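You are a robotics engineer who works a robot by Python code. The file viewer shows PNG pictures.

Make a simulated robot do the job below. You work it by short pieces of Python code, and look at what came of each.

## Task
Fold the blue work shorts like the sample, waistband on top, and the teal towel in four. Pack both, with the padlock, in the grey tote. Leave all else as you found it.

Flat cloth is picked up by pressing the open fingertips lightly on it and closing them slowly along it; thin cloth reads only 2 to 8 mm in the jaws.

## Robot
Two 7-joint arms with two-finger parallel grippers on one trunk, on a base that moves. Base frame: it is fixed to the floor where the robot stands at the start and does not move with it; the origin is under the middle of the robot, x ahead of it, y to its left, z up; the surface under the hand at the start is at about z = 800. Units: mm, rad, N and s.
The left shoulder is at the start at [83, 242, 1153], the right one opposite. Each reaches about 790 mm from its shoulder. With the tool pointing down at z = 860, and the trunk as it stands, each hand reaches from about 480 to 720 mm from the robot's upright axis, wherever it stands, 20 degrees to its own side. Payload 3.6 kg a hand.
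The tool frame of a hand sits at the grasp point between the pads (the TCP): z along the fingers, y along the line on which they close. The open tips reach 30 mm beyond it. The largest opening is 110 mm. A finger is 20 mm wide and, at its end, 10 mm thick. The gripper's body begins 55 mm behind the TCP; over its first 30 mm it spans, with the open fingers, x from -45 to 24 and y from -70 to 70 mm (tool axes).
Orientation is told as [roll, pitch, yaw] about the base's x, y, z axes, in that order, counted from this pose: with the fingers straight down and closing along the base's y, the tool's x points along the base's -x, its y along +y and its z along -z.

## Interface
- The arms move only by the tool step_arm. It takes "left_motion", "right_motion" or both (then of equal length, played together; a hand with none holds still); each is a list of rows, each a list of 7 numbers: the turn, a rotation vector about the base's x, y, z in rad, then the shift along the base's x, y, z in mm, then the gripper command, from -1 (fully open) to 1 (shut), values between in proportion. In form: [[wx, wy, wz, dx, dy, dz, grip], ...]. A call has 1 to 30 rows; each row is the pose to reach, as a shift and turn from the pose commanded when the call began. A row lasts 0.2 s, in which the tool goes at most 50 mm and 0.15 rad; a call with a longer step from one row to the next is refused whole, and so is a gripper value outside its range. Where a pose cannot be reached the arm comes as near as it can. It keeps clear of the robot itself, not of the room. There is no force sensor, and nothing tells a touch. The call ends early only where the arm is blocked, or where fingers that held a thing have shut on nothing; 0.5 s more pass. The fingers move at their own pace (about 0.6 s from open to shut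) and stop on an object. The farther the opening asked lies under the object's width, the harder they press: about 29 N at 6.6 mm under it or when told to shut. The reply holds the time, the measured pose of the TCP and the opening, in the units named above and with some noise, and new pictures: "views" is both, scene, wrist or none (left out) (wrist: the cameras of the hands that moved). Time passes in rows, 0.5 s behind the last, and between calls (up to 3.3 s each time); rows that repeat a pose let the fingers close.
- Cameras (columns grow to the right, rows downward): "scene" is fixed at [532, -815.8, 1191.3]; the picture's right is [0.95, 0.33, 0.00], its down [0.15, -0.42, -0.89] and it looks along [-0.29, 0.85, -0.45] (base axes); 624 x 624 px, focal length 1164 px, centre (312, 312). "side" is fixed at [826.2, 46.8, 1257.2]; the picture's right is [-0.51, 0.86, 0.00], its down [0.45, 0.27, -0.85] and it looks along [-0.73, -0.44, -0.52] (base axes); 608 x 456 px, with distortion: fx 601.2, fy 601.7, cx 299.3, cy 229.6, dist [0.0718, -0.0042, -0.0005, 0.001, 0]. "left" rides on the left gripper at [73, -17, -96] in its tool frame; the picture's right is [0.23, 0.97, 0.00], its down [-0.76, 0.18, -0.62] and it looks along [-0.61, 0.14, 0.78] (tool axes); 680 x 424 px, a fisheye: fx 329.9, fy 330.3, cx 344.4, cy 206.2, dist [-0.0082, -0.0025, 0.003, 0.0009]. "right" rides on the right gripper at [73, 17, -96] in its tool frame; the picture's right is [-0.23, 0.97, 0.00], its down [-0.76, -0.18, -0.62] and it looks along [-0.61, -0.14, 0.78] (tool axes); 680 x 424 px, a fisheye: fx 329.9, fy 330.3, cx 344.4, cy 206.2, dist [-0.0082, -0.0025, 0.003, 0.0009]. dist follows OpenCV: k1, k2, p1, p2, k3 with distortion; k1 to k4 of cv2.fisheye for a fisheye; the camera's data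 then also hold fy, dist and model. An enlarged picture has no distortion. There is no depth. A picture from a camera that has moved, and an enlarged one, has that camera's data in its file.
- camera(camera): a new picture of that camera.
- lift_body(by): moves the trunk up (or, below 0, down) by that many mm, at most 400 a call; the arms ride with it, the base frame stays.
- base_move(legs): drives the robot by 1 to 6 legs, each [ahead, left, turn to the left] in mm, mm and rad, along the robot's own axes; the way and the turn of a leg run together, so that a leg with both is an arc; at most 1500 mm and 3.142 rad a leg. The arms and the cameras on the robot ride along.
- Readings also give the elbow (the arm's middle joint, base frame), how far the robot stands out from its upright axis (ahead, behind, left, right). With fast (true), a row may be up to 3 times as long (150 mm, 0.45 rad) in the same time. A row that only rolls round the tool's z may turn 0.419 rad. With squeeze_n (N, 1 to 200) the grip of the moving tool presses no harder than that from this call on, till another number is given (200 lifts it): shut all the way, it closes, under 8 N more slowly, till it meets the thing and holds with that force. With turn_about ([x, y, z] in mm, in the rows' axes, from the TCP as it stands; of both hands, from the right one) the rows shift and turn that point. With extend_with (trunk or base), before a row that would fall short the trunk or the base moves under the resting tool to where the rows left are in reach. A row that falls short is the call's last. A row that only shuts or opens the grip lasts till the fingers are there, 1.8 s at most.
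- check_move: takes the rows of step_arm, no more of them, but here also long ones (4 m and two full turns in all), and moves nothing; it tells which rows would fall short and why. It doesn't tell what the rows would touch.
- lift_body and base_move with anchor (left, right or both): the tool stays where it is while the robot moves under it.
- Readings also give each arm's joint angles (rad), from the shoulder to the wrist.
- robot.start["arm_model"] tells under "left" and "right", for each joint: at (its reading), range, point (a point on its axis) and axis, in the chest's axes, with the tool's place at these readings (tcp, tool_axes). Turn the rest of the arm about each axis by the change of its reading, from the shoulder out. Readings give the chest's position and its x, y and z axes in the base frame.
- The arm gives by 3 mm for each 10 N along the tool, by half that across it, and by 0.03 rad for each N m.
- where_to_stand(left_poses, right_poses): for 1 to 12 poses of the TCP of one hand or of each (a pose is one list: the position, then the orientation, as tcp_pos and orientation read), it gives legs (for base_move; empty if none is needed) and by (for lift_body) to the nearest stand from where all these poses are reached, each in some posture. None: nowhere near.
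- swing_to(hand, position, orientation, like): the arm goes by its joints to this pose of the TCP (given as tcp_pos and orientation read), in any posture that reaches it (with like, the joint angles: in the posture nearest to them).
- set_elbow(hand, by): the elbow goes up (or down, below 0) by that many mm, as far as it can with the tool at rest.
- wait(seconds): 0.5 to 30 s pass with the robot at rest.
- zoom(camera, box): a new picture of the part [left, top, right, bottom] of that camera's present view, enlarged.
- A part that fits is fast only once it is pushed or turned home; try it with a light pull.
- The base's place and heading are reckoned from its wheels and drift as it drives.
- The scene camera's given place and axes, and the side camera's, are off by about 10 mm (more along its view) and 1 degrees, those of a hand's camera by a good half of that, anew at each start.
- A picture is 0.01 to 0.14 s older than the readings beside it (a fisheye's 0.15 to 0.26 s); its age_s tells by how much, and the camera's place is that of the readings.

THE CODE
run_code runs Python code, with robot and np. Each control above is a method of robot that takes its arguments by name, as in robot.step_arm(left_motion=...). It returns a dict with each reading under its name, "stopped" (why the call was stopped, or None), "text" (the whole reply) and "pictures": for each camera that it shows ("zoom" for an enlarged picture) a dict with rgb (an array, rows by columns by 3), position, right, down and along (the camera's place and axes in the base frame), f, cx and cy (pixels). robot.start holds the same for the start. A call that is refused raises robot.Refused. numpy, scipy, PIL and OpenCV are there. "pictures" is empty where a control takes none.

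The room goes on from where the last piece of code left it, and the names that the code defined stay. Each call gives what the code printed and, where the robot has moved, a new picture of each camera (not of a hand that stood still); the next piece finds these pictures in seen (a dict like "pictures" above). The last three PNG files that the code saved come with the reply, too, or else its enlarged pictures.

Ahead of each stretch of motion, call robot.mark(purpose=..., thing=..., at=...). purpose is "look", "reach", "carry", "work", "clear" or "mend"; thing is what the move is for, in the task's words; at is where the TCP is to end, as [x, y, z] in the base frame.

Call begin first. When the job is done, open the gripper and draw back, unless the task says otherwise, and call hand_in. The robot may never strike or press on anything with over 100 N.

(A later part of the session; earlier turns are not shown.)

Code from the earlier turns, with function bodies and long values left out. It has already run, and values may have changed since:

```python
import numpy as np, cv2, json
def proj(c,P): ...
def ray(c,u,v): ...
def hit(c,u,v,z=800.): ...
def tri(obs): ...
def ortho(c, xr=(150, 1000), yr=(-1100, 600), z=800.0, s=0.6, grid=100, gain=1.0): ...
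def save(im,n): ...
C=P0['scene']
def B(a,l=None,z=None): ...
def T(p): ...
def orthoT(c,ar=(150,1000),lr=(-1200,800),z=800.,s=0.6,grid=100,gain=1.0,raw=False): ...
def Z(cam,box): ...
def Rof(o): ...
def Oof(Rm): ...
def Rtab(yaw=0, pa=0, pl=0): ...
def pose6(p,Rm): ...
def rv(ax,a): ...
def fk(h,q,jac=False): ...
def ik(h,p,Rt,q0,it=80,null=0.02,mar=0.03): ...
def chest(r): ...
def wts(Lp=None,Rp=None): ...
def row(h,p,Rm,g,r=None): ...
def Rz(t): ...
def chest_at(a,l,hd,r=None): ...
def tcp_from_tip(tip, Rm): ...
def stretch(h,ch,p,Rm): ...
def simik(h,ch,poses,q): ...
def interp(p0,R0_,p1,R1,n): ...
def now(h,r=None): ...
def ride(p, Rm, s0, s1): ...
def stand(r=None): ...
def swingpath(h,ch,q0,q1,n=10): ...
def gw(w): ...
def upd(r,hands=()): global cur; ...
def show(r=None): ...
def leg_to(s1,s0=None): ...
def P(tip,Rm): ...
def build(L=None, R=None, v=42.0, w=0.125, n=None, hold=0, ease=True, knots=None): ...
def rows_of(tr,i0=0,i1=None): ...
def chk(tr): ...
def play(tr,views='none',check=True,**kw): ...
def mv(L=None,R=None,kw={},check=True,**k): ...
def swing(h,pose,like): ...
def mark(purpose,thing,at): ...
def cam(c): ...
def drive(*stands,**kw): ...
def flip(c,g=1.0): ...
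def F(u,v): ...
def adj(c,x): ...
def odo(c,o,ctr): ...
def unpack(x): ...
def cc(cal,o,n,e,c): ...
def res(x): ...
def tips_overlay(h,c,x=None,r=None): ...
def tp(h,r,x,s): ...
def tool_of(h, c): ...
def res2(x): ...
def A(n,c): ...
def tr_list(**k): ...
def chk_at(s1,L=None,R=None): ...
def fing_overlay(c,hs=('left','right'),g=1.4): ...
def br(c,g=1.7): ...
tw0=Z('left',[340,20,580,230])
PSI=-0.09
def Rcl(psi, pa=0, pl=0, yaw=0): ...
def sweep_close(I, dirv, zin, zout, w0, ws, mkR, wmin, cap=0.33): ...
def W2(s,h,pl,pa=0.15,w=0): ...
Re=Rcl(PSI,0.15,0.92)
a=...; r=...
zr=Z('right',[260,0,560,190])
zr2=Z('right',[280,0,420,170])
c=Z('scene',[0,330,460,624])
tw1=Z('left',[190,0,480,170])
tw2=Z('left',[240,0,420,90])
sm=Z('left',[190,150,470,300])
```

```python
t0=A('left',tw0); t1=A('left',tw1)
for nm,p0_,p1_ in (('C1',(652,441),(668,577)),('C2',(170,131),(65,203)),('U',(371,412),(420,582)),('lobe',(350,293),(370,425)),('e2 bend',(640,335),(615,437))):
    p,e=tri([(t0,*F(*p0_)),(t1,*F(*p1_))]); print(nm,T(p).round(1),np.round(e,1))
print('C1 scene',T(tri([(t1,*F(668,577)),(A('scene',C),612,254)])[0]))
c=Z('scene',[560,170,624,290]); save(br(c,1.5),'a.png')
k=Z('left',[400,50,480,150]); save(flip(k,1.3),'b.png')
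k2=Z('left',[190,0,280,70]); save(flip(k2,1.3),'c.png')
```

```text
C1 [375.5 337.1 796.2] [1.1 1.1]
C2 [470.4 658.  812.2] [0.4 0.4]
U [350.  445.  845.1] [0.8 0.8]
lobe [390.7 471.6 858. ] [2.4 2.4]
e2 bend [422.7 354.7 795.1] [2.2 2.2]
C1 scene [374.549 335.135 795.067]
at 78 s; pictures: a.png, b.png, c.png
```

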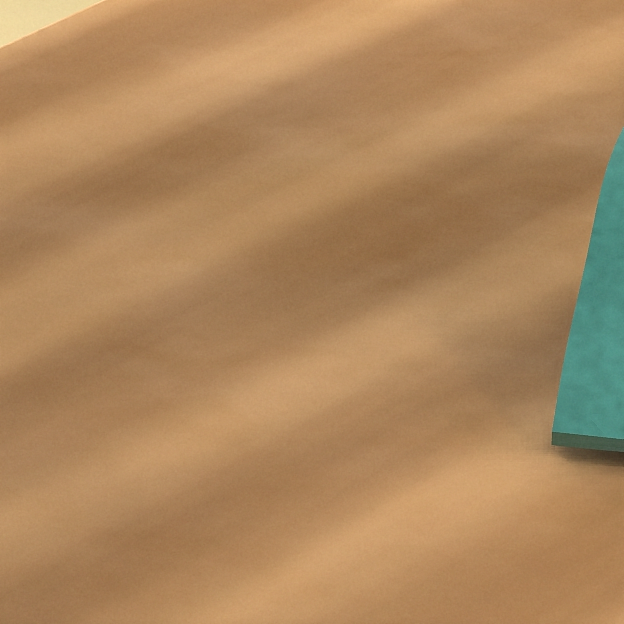

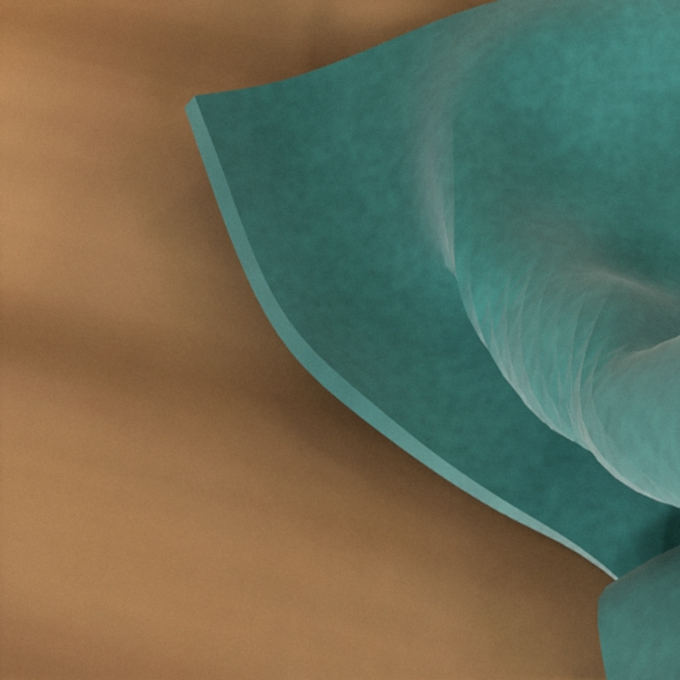

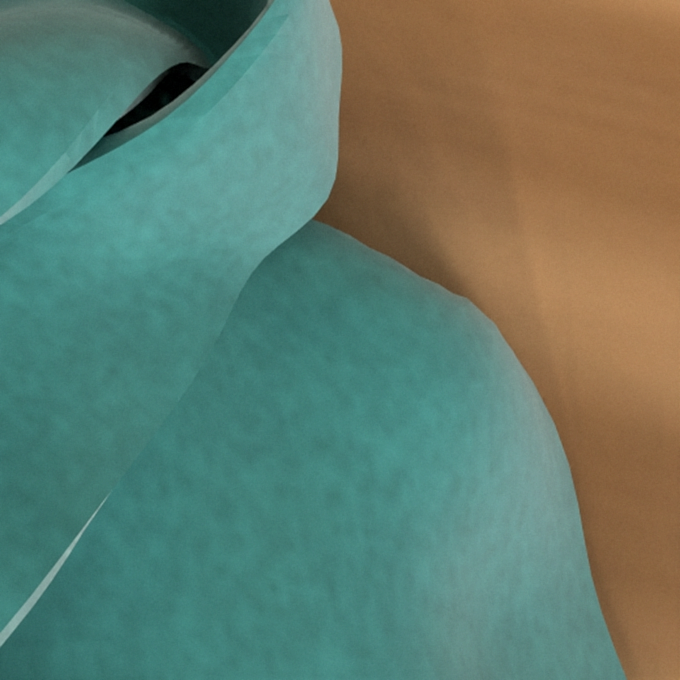

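```python
s1=(-100,270,0.0)
PR=-0.585; dR=np.array([np.sin(PR),-np.cos(PR)])   # toward the outer finger of the right hand
dL=np.array([0.,1.])
RR_=lambda f: Rcl(PR,0,f); RL_=lambda f: Rcl(0,0,-f)
cR=np.array([375.,337.])-dR*18; cL=np.array([470.,647.])
print(dR,cR)
Lw=[(P([455,660,960],RL_(0.03)),60),(P([470,649,862],RL_(0.07)),44)]
Rw=[(P([385,200,930],Rcl(-0.35,0,0.15)),48),(P([*cR,858],RR_(0.06)),48)]
lift=dict(L=[P([470,630,803],RL_(0.25)),P([420,560,1000],Rtab(-0.7)),P([380,470,1150],Rtab(-1.57))],R=[P([*cR,803],RR_(0.25)),P([380,220,1000],Rtab(0.5)),P([380,50,1150],Rtab(1.57))])
c_=chk_at(s1,L=[x[0] for x in Lw]+lift['L'],R=[x[0] for x in Rw]+lift['R']); print(c_)
if 'every row' in c_:
    mark('reach','teal towel',P([*cR,803],RR_(0.06))[0])
    r=drive(s1); show()
    r=mv(L=Lw,R=Rw); show()
```

```text
[-0.552 -0.834] [384.94  352.007]
every row is in reach
stopped=None t=80.0 stand=[-95.664 272.1    -0.004] chest=[75.9, 264.9, 1154.9]
 left tip [ 424.3  699.8 1009.5] dcmd [0. 0. 0.] drot [0. 0. 0.] w 77.1 q [ 1.56  1.06 -1.03  1.48  2.42 -2.5   1.36]
 right tip [ 405.  -200.4  914.3] dcmd [0. 0. 0.] drot [0. 0. 0.] w 41.1 q [ 0.86  1.14 -0.4   1.32  2.29 -2.05  0.79]
stopped=None t=83.9 stand=[-95.598 271.693  -0.004] chest=[75.5, 263.8, 1155.2]
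 left tip [470.3 647.4 861.9] dcmd [ 0.2 -1.6 -0.1] drot [-0.001 -0.002 -0.004] w 43.2 q [ 1.2   0.83 -0.88  1.31  1.94 -2.1   1.04]
 right tip [384.6 350.6 857.7] dcmd [-0.4 -1.5 -0.3] drot [0.004 0.    0.003] w 47.1 q [ 1.37 -0.04 -1.32  1.35  1.81 -2.06  2.58]
at 84 s; pictures: scene, right, left, side
```

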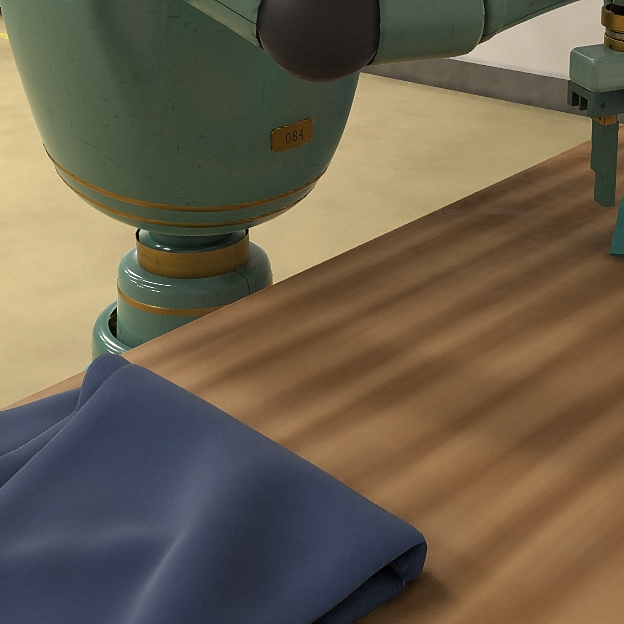

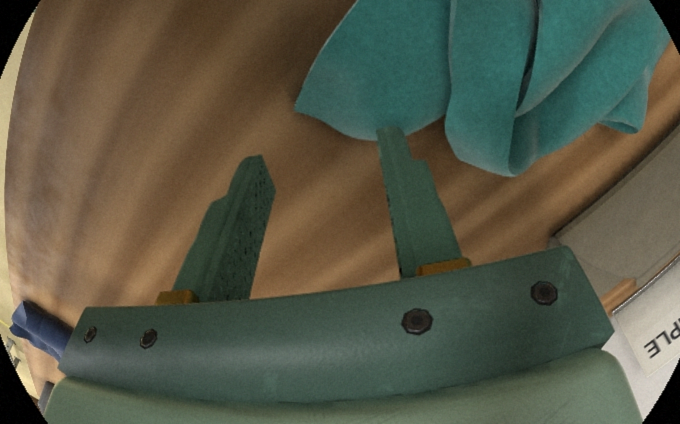

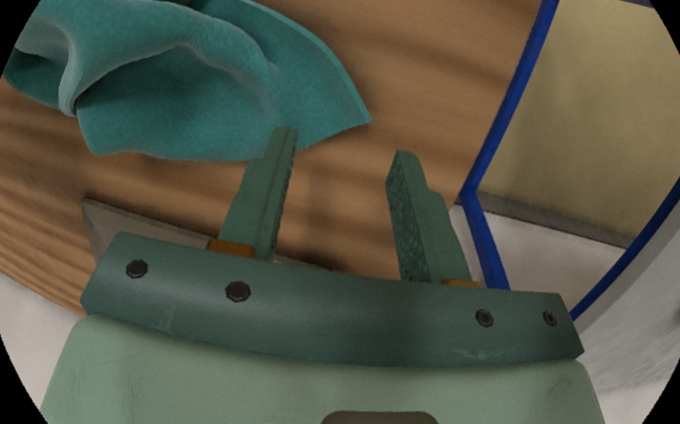

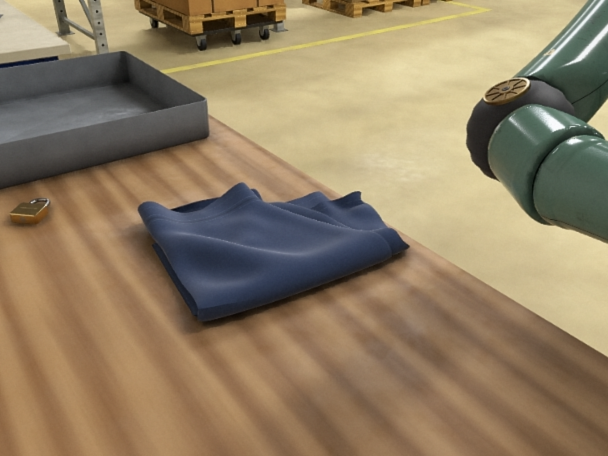

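```python
Lq=A('left',seen['left']); Rq_=A('right',seen['right'])
print('C1',T(hit(Rq_,296,108,802)).round(1),'C2',T(hit(Lq,371,121,813)).round(1),T(tri([(Lq,371,121),(t1,*F(65,203))])[0]).round(1))
zr=Z('right',[280,0,680,200]); save(flip(zr,1.4),'a.png')
zl=Z('left',[0,0,390,190]); save(flip(zl,1.4),'b.png')
zr3=Z('right',[540,20,680,160]); save(flip(zr3,1.5),'c.png')
```

```text
C1 [370.6 342.4 802. ] C2 [470.6 659.5 813. ] [472.4 660.  808.6]
at 84 s; pictures: a.png, b.png, c.png
```

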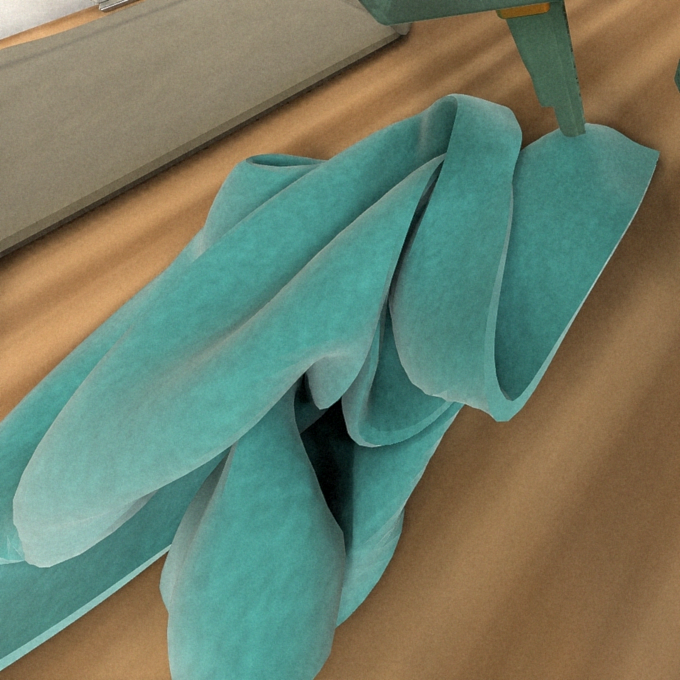

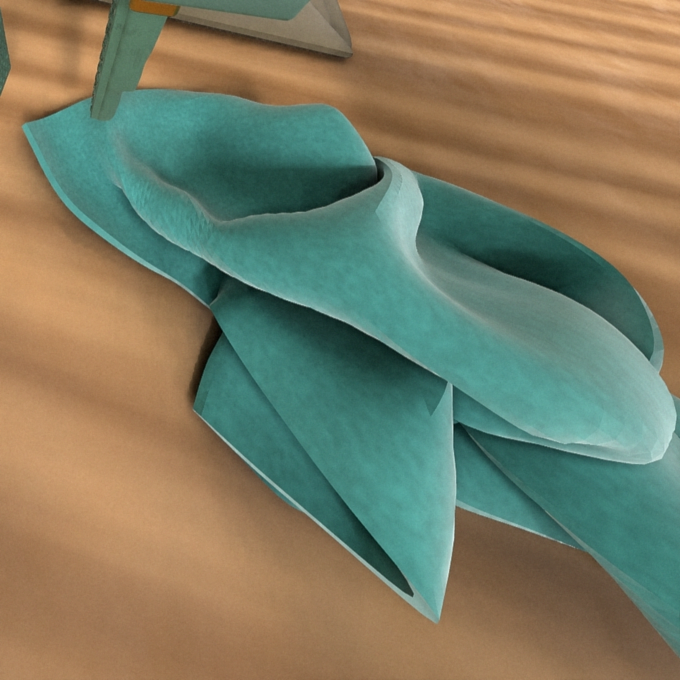

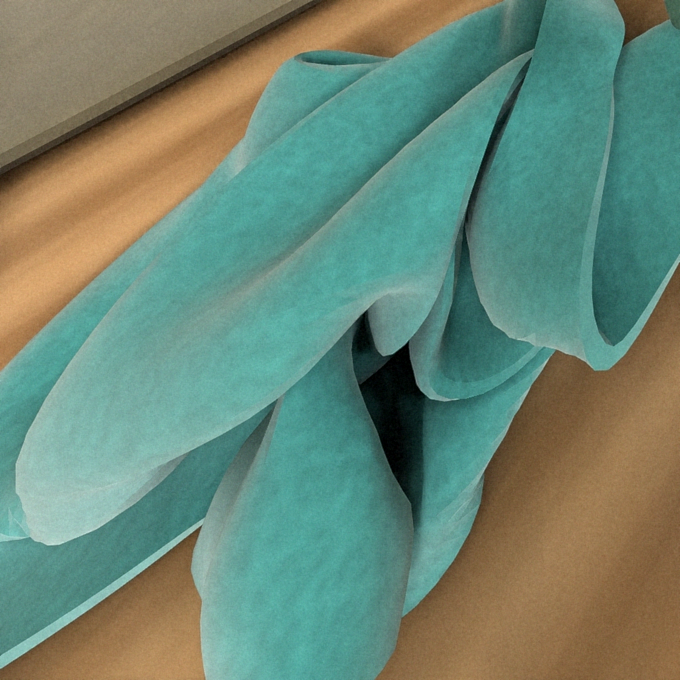

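```python
cR=np.array([371.,342.])-dR*18; cL=np.array([471.,647.])
r=mv(L=[(P([*cL,799.5],RL_(0.06)),44)],R=[(P([*cR,802],RR_(0.06)),48)],v=16); show()
zl=Z('left',[230,40,460,230]); zr=Z('right',[230,40,460,230])
save(flip(zl,1.4),'a.png'); save(flip(zr,1.4),'b.png')
```

```text
stopped=None t=85.4 stand=[-95.598 271.693  -0.004] chest=[74.4, 263.9, 1155.8]
 left tip [471.1 644.9 800.6] dcmd [-0.  -2.1  1.1] drot [-0.001 -0.002  0.003] w 43.2 q [ 1.1   0.78 -0.87  1.23  1.77 -1.94  0.92]
 right tip [381.7 356.4 807.1] dcmd [ 0.4 -1.   5.1] drot [ 0.016 -0.01   0.   ] w 47.1 q [ 1.25 -0.06 -1.32  1.3   1.63 -1.96  2.48]
at 85 s; pictures: scene, right, left, side, a.png, b.png
```

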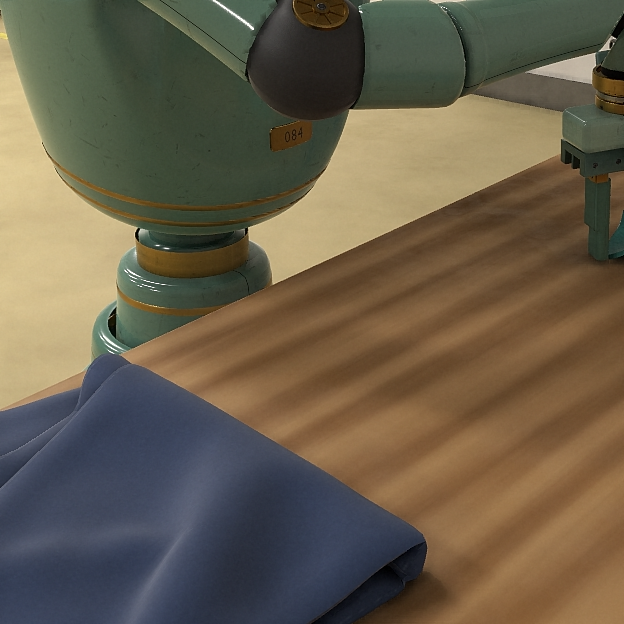

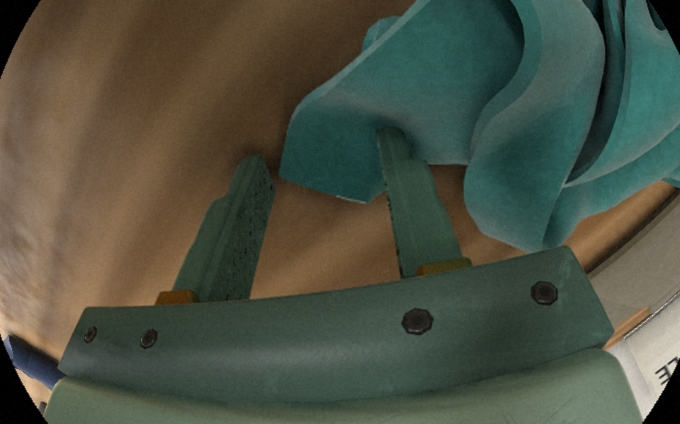

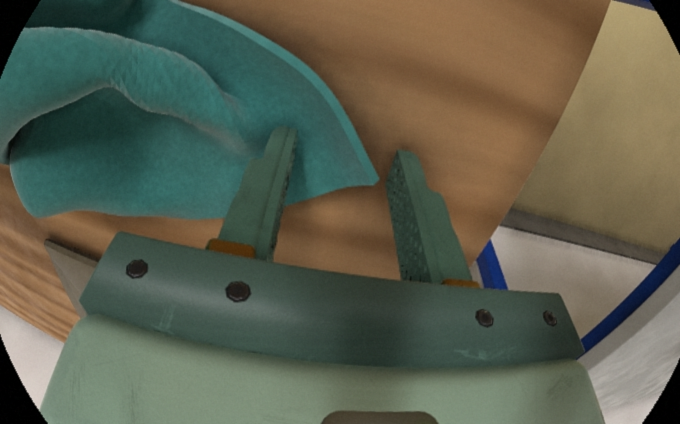

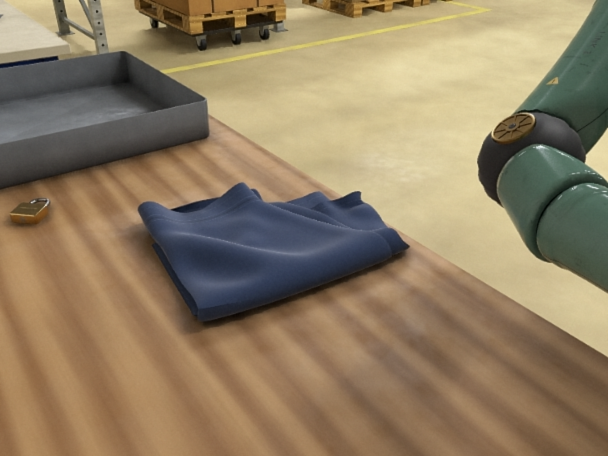

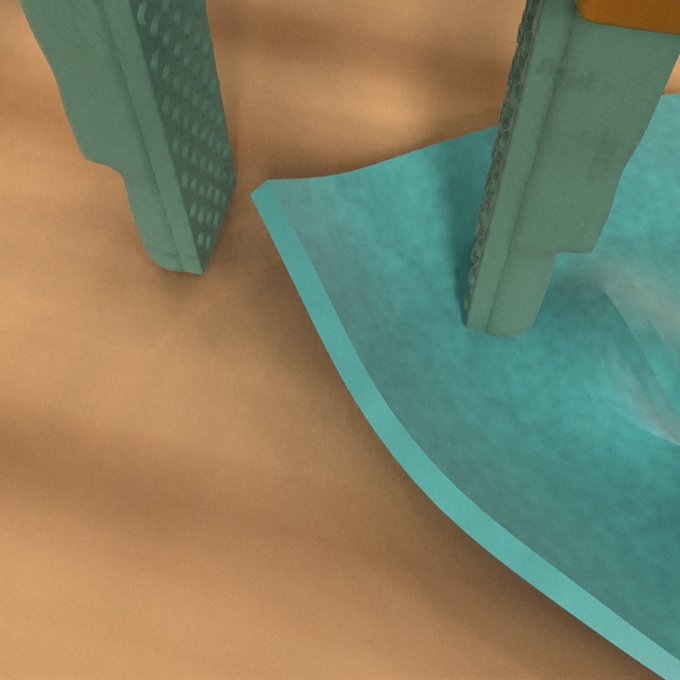

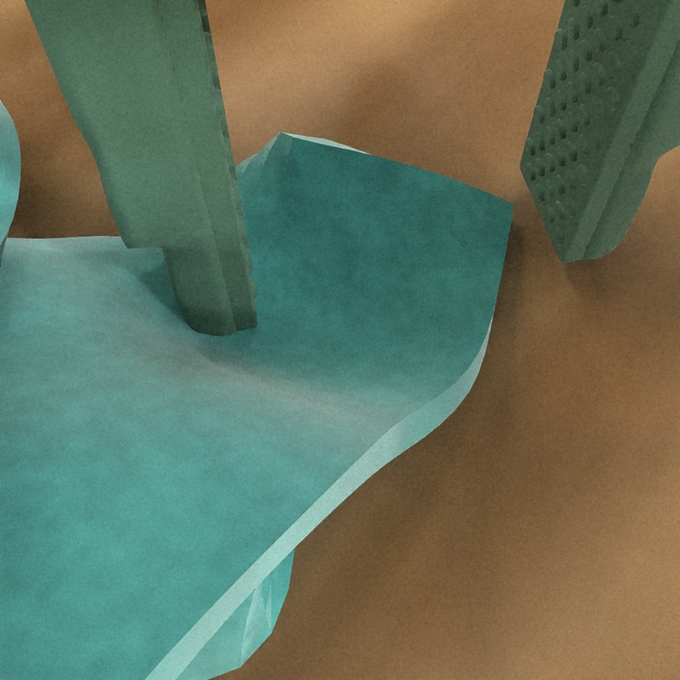

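```python
IR=cR-dR*22; IL=cL-dL*21
tR=sweep_close(IR,dR,807.5,800.5,48,[41,34,27,20,13,6,0,0],RR_,4,cap=0.25)
tL=sweep_close(IL,dL,801.5,797,44,[38,32,26,19,13,6,0,0],RL_,4,cap=0.25)
r=play(tr_list(left=tL,right=tR)); show()
zl=Z('left',[230,40,460,230]); zr=Z('right',[230,40,460,230])
save(flip(zl,1.4),'a.png'); save(flip(zr,1.4),'b.png')
```

```text
stopped=None t=87.1 stand=[-95.69  271.653  -0.004] chest=[73.8, 264.1, 1155.8]
 left tip [470.3 626.6 801.2] dcmd [-0.9 -1.4  2.5] drot [ 0.004 -0.003  0.003] w 3.0 q [ 1.06  0.78 -0.8   1.18  1.88 -1.89  0.82]
 right tip [390.9 372.2 807.2] dcmd [-1.  -1.6  5. ] drot [ 0.002  0.002 -0.   ] w 6.3 q [ 1.19 -0.01 -1.28  1.39  1.45 -1.78  2.4 ]
at 87 s; pictures: scene, right, left, side, a.png, b.png
```

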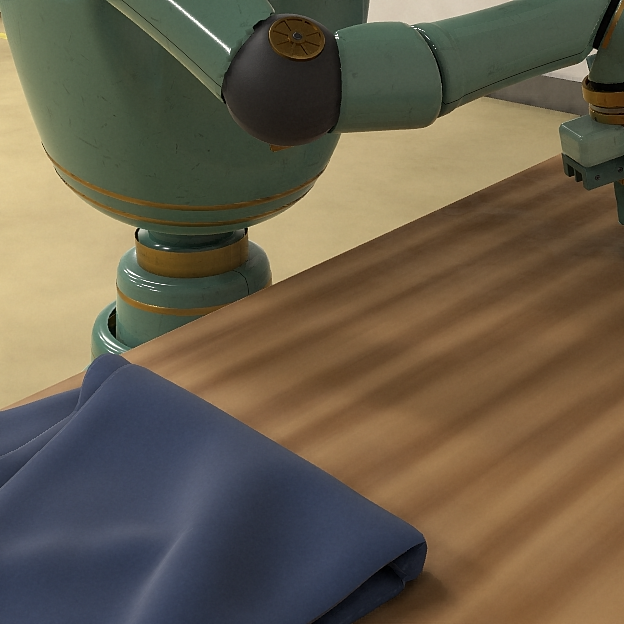

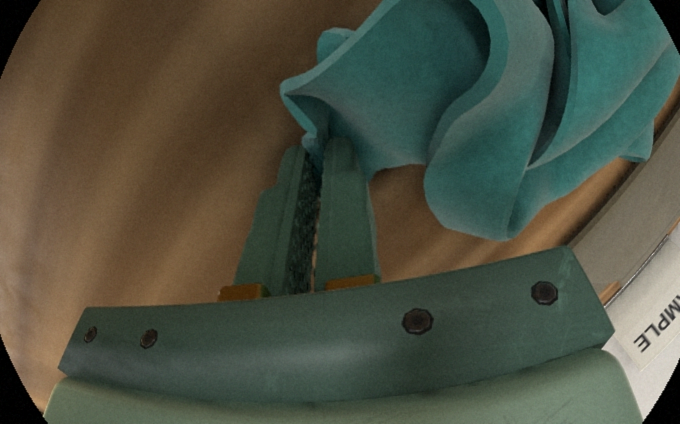

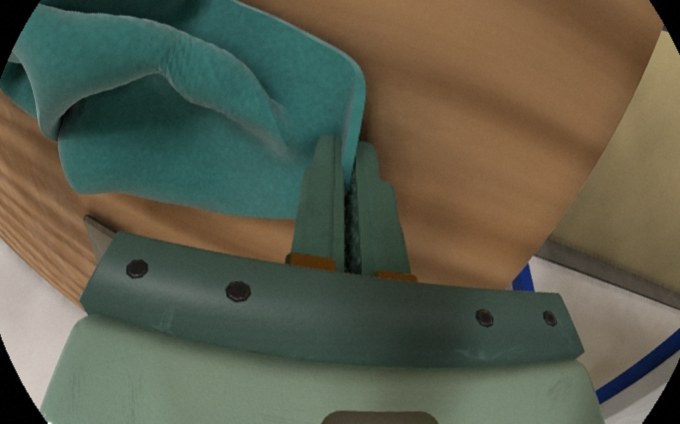

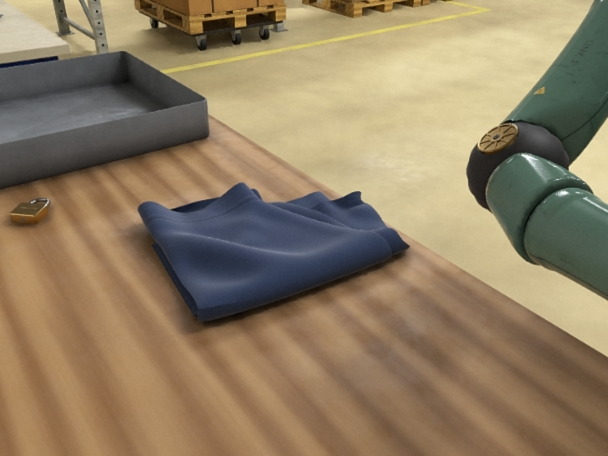

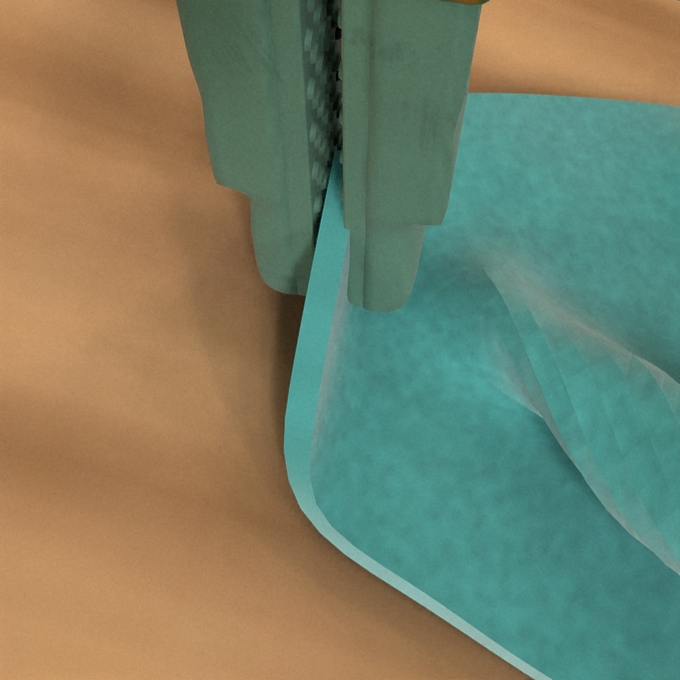

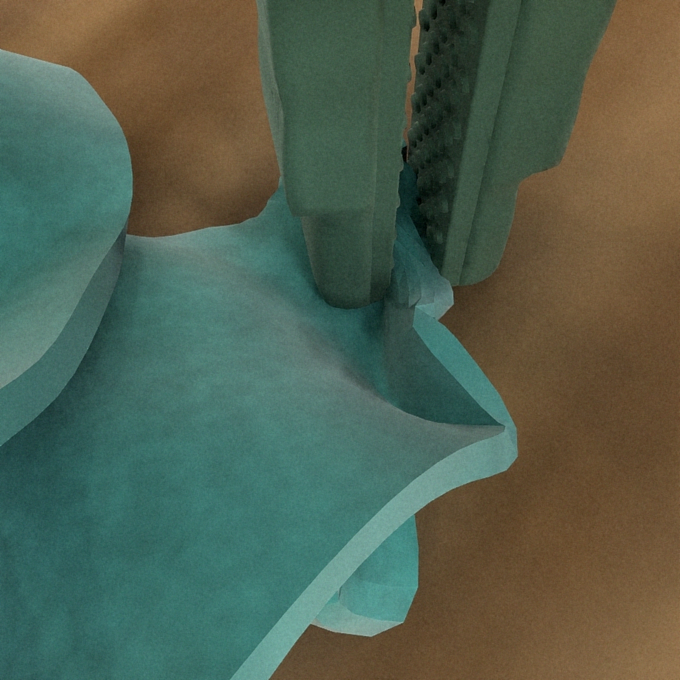

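```python
mark('work','teal towel',P([380,120,1090],Rtab(0.5))[0])
Lw=[(P([455,615,880],Rcl(-0.15,0,-0.2)),0),(P([410,540,1020],Rcl(-0.8,0,-0.05)),0),(P([380,450,1090],Rtab(-1.3)),0)]
Rw=[(P([388,350,880],Rcl(-0.45,0,0.2)),0),(P([384,235,1020],Rcl(0.1,0,0.05)),0),(P([380,110,1090],Rtab(0.5)),0)]
r=mv(L=Lw,R=Rw,v=35); show()
```

```text
stopped=None t=90.3 stand=[-95.598 271.693  -0.004] chest=[75.8, 264.0, 1155.2]
 left tip [ 380.7  448.6 1090.6] dcmd [ 0.7 -1.4  0.6] drot [ 0.002 -0.     0.001] w 3.0 q [ 2.01  0.67 -1.41  1.75  2.71 -2.35  0.7 ]
 right tip [ 380.3  109.1 1089.5] dcmd [ 0.4 -1.  -0.5] drot [ 0.002  0.001 -0.002] w 5.1 q [ 1.98  0.63 -1.37  1.74  2.71 -2.37  1.55]
at 90 s; pictures: scene, right, left, side
```

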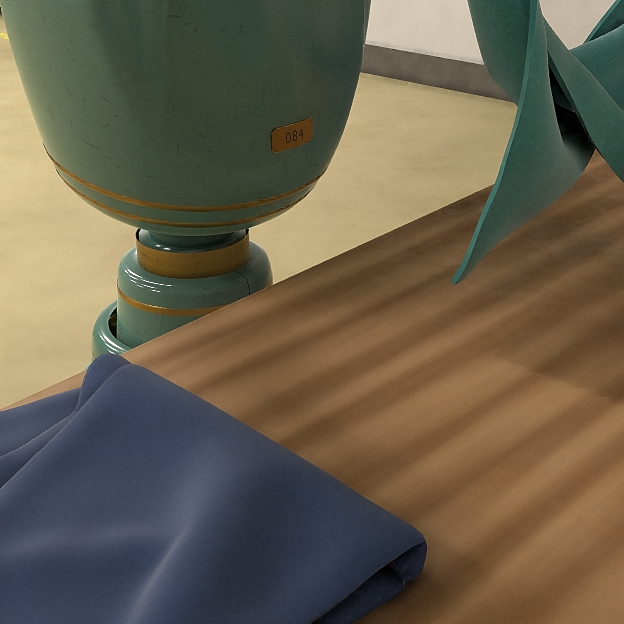

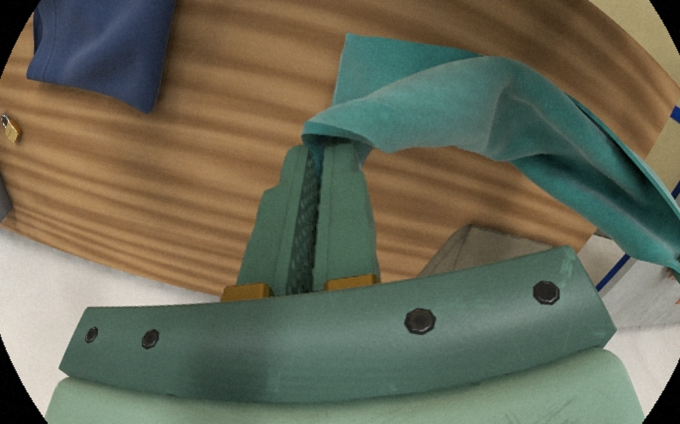

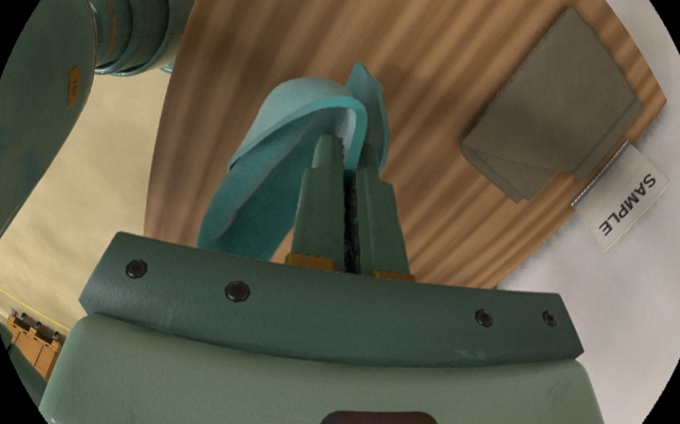

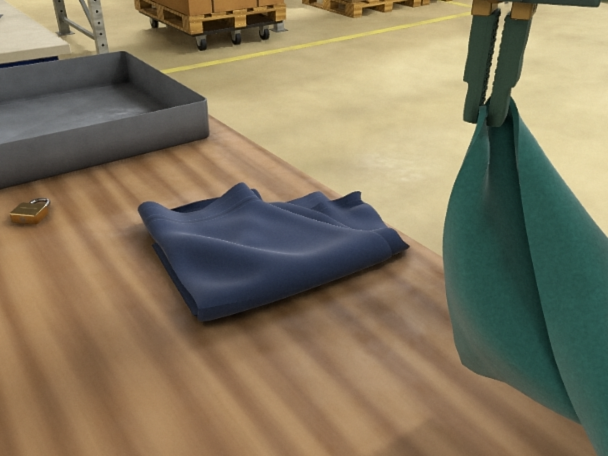

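```python
zr=Z('right',[290,0,680,300]); save(flip(zr,1.4),'a.png')
zs_=Z('scene',[420,0,624,300]); save(br(zs_,1.6),'b.png')
zl=Z('left',[170,30,420,280]); save(flip(zl,1.4),'c.png')
smp=Z('left',[450,0,670,220]); Lsm=seen['left']
```

```text
at 92 s; pictures: a.png, b.png, c.png
```

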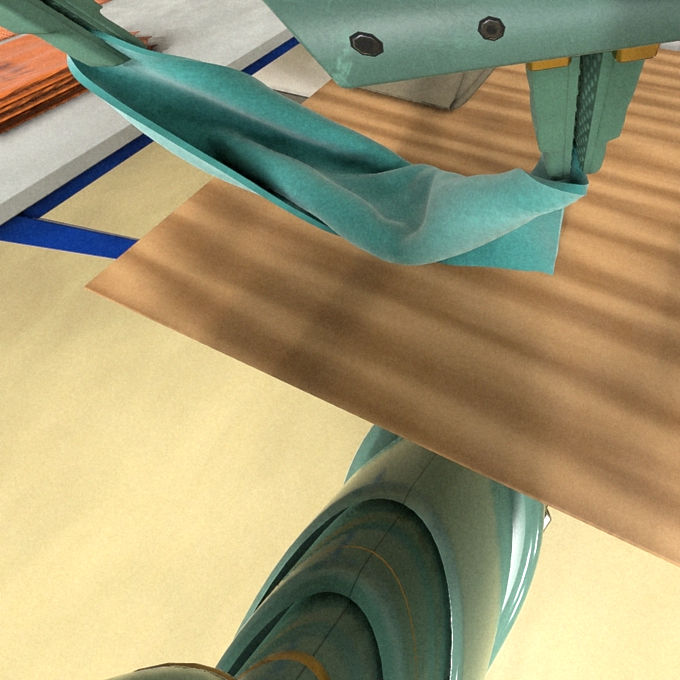

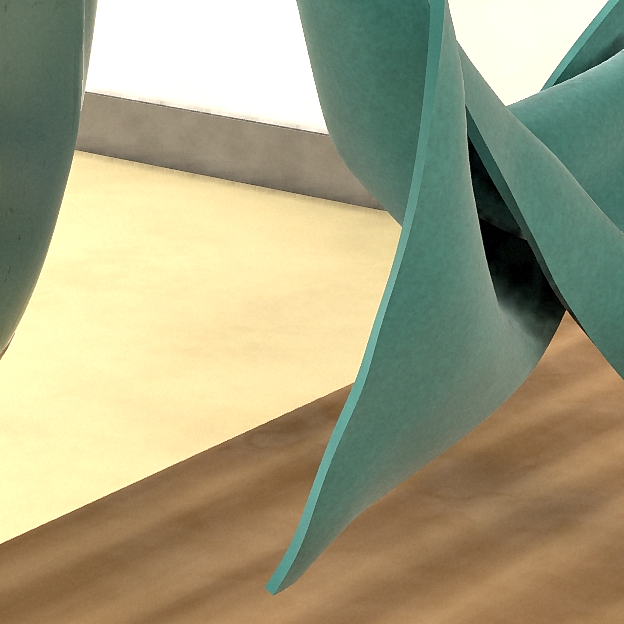

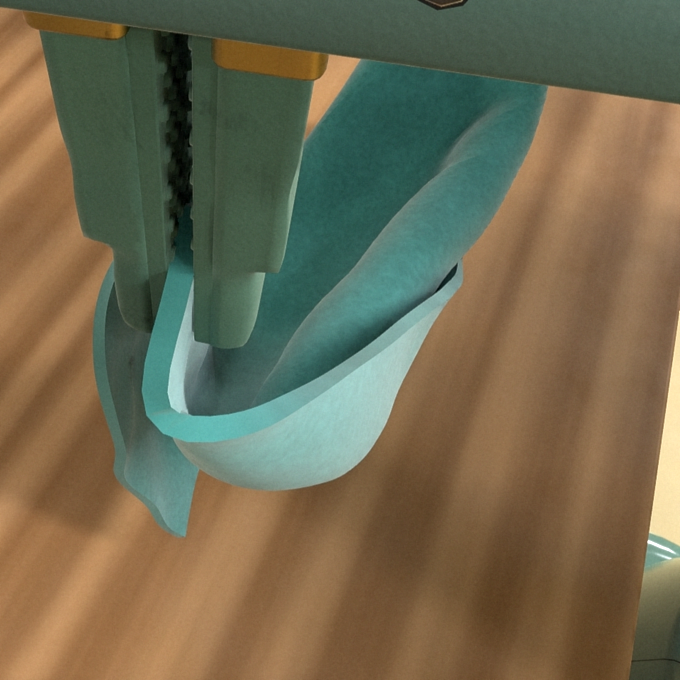

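```python
zd_=Z('side',[380,60,608,456]); save(br(zd_,1.6),'a.png')
save(orthoT([A('left',Lsm),A('left',smp)],ar=(550,950),lr=(300,750),z=805,s=2,gain=1.5,grid=50),'b.png')
zr4=Z('right',[480,40,680,290]); save(flip(zr4,1.5),'c.png')
```

```text
at 92 s; pictures: a.png, b.png, c.png
```

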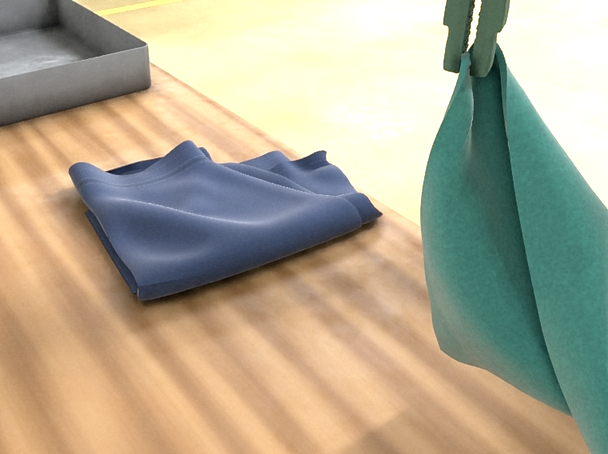

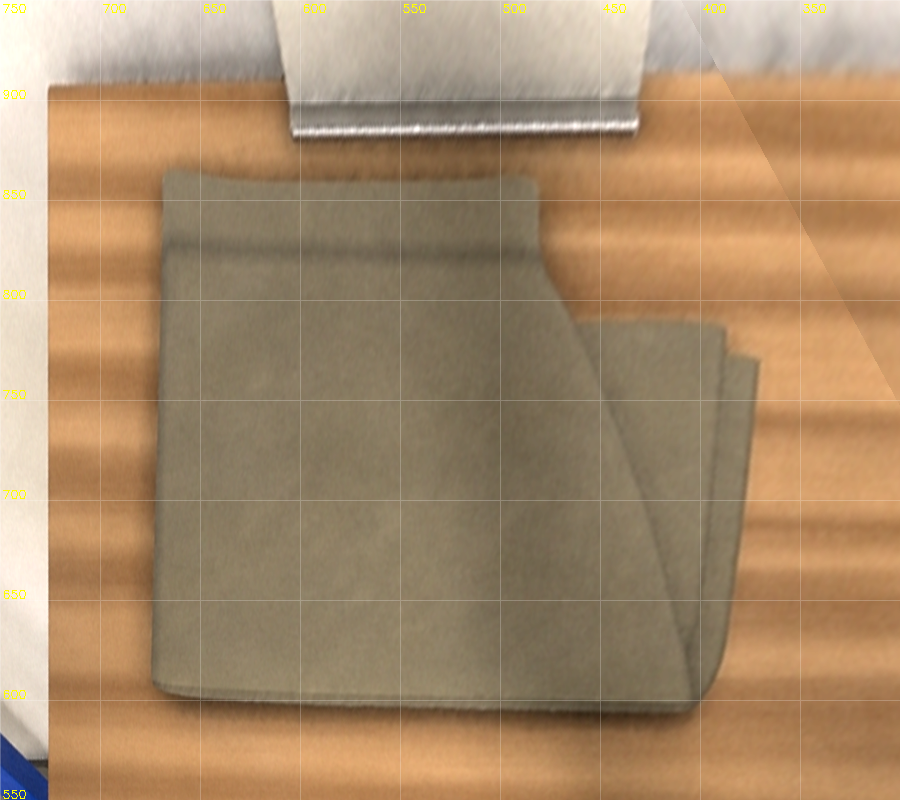

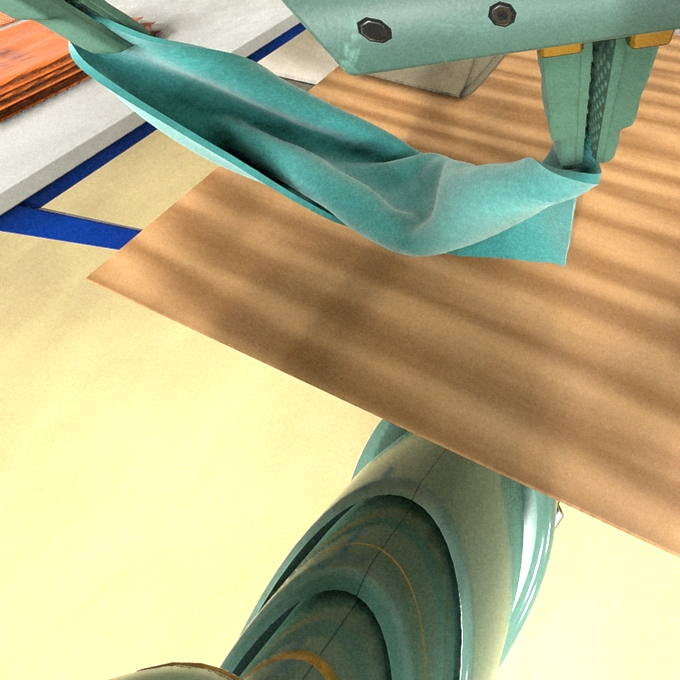

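```python
pX,e=tri([(A('scene',zs_),272,592),(A('right',zr),*F(555,274))]); print('X',T(pX).round(),e, 'dist to right tip',np.linalg.norm(pX-B(380,109,1089)),'to left',np.linalg.norm(pX-B(380,449,1090)))
for z in (800,830,860,890): print(z,T(hit(A('left',zl),*F(186,538),z)).round())
zs2_=Z('scene',[540,0,624,200]); save(br(zs2_,1.7),'a.png')
zl2=Z('left',[300,0,440,160]); save(flip(zl2,1.5),'b.png')
```

```text
X [363. 110. 839.] [1.026527884256382, 1.0265278842564516] dist to right tip 250.1000655728451 to left 421.8300378472084
800 [396. 425. 800.]
830 [392. 432. 830.]
860 [389. 438. 860.]
890 [385. 445. 890.]
at 92 s; pictures: a.png, b.png
```

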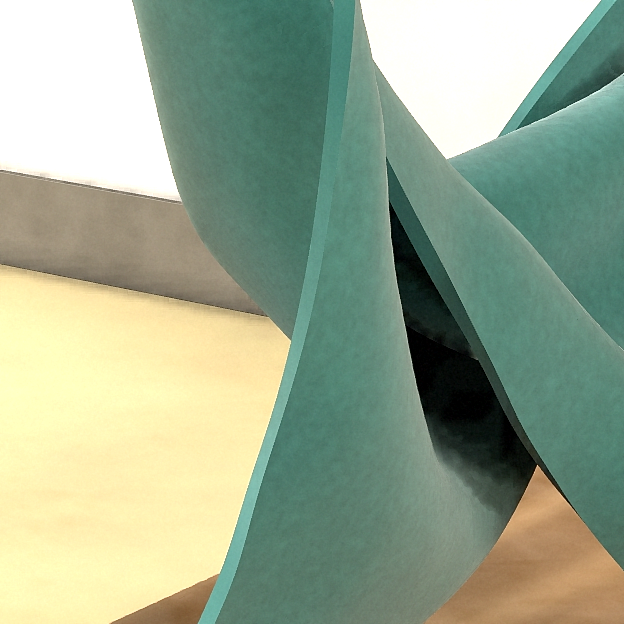

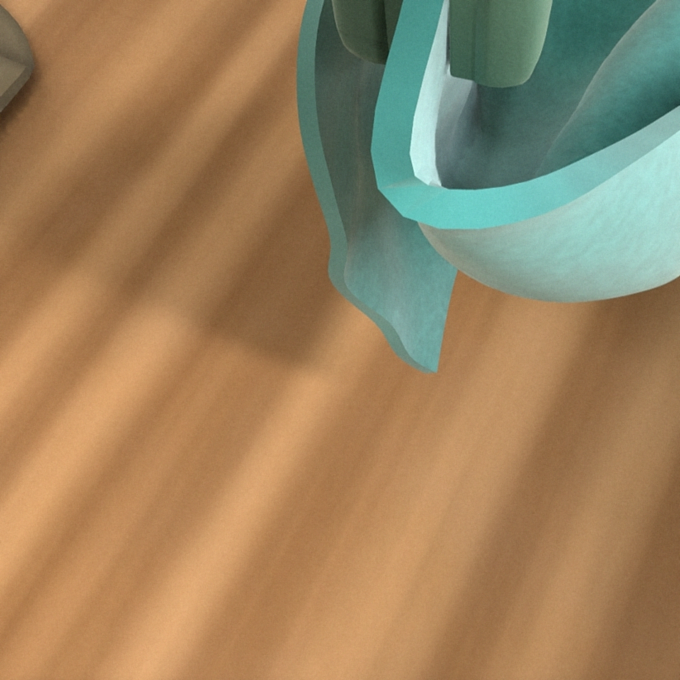

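```python
Rq1=Rcl(0,0.1,0,0.6); Rq2=Rcl(0,0.25,0,0.7)
Lw=[(P([372,455,1060],Rtab(-1.3)),0),(P([355,465,1000],Rtab(-1.35)),0),(P([340,470,960],Rtab(-1.4)),0)]
Rw=[(P([430,100,1035],Rtab(0.5)),0),(P([520,85,935],Rq1),0),(P([585,80,850],Rq2),0)]
mark('work','teal towel',Rw[-1][0][0])
r=mv(L=Lw,R=Rw,v=32); show()
```

```text
stopped=None t=94.9 stand=[-95.598 271.693  -0.004] chest=[75.5, 263.9, 1155.3]
 left tip [340.5 468.4 959.9] dcmd [ 0.5 -1.6 -0.1] drot [-0.002 -0.    -0.001] w 3.0 q [ 1.62  0.83 -1.32  2.07  2.33 -2.17  0.58]
 right tip [584.6  79.4 849.6] dcmd [-0.2 -0.5 -0.4] drot [-0.001  0.007  0.   ] w 5.1 q [ 1.35  0.32 -1.03  0.99  1.45 -1.77  0.38]
at 95 s; pictures: scene, right, left, side
```

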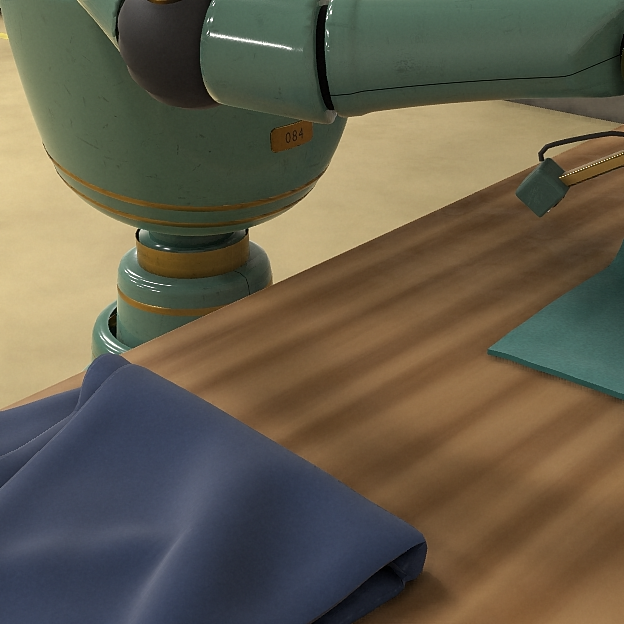

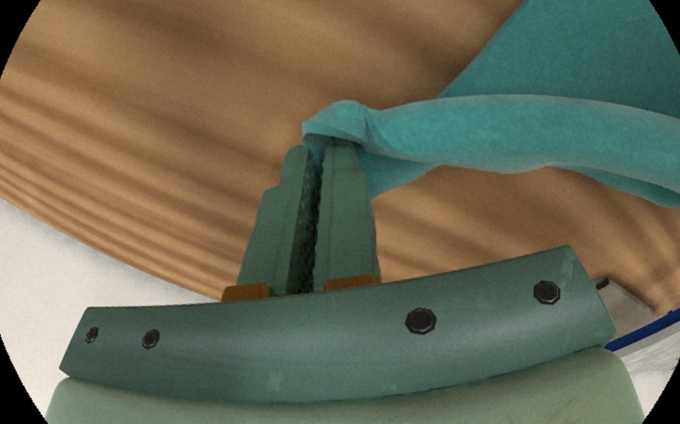

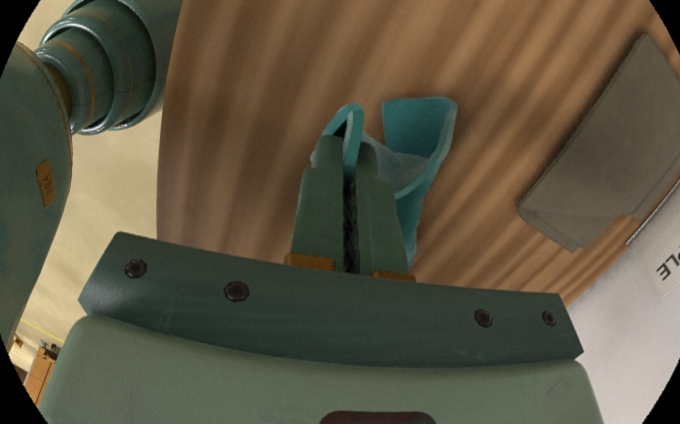

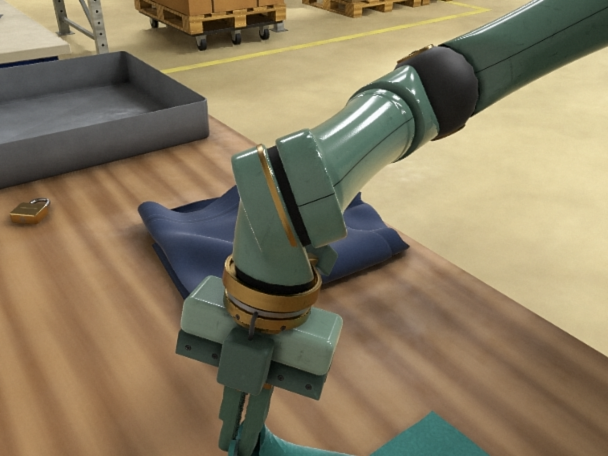

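```python
Sd=A('side',seen['side']); Sc=A('scene',seen['scene'])
print('side',[T(hit(Sd,u,v,800)).round() for u,v in [(433,411),(374,452),(490,452)]])
print('scene',[T(hit(Sc,u,v,800)).round() for u,v in [(488,349),(620,394),(600,274)]])
print(T(tri([(Sd,433,411),(Sc,488,349)])[0]).round())
zr=Z('right',[400,0,680,150]); save(orthoT([A('right',zr),A('right',seen['right'])],ar=(250,700),lr=(-50,500),z=803,s=1.6,gain=1.3,grid=50),'a.png')
```

```text
side [array([397., 118., 800.]), array([473., 119., 800.]), array([390., 178., 800.])]
scene [array([398., 104., 800.]), array([503., 109., 800.]), array([391., 279., 800.])]
[392. 114. 794.]
at 95 s; pictures: a.png
```

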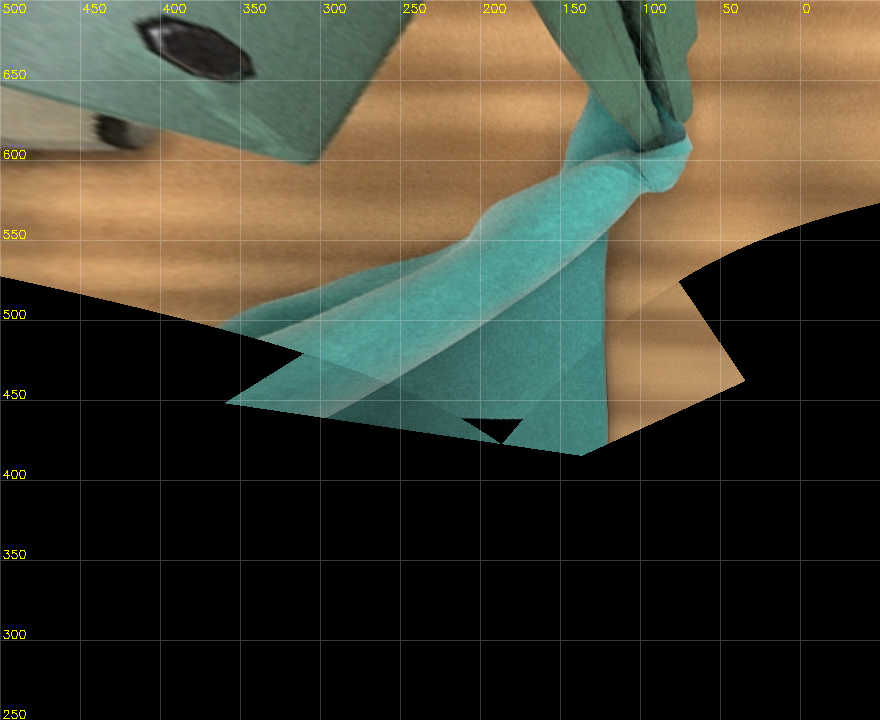

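```python
PX=-0.75; bX=np.array([-np.sin(PX),np.cos(PX)]); dX=-bX
RX_=lambda f: Rcl(PX,0,f,np.pi)
cX=np.array([393.,118.])+bX*17
mark('clear','teal towel',P([570,70,900],Rq2)[0])
r=mv(R=[(P([585,78,852],Rq2),34),(P([570,70,900],Rcl(0,0.2,0,0.9)),46)],knots=[2,2],n=5)
mark('reach','teal towel',P([*cX,803],RX_(0.06))[0])
r=mv(R=[(P([480,100,905],Rcl(0,0.1,0,1.7)),46),(P([*cX,855],RX_(0.06)),46)]); show()
zr=Z('right',[200,0,480,230]); save(flip(zr,1.4),'a.png')
save(orthoT([A('right',cam('right')),A('right',zr)],ar=(300,550),lr=(0,300),z=803,s=3,gain=1.3,grid=20),'b.png')
```

```text
stopped=None t=100.2 stand=[-95.598 271.693  -0.004] chest=[75.5, 263.9, 1155.3]
 left tip [340.5 468.4 960. ] dcmd [ 0.5 -1.6  0. ] drot [-0.002 -0.    -0.001] w 3.0 q [ 1.62  0.83 -1.32  2.07  2.33 -2.17  0.58]
 right tip [403.9 130.  855.3] dcmd [-0.6 -0.4  0.3] drot [-0.     0.003  0.   ] w 45.9 q [ 1.16  0.52 -1.02  1.76  1.9  -2.26 -0.56]
at 100 s; pictures: scene, right, side, a.png, b.png
```

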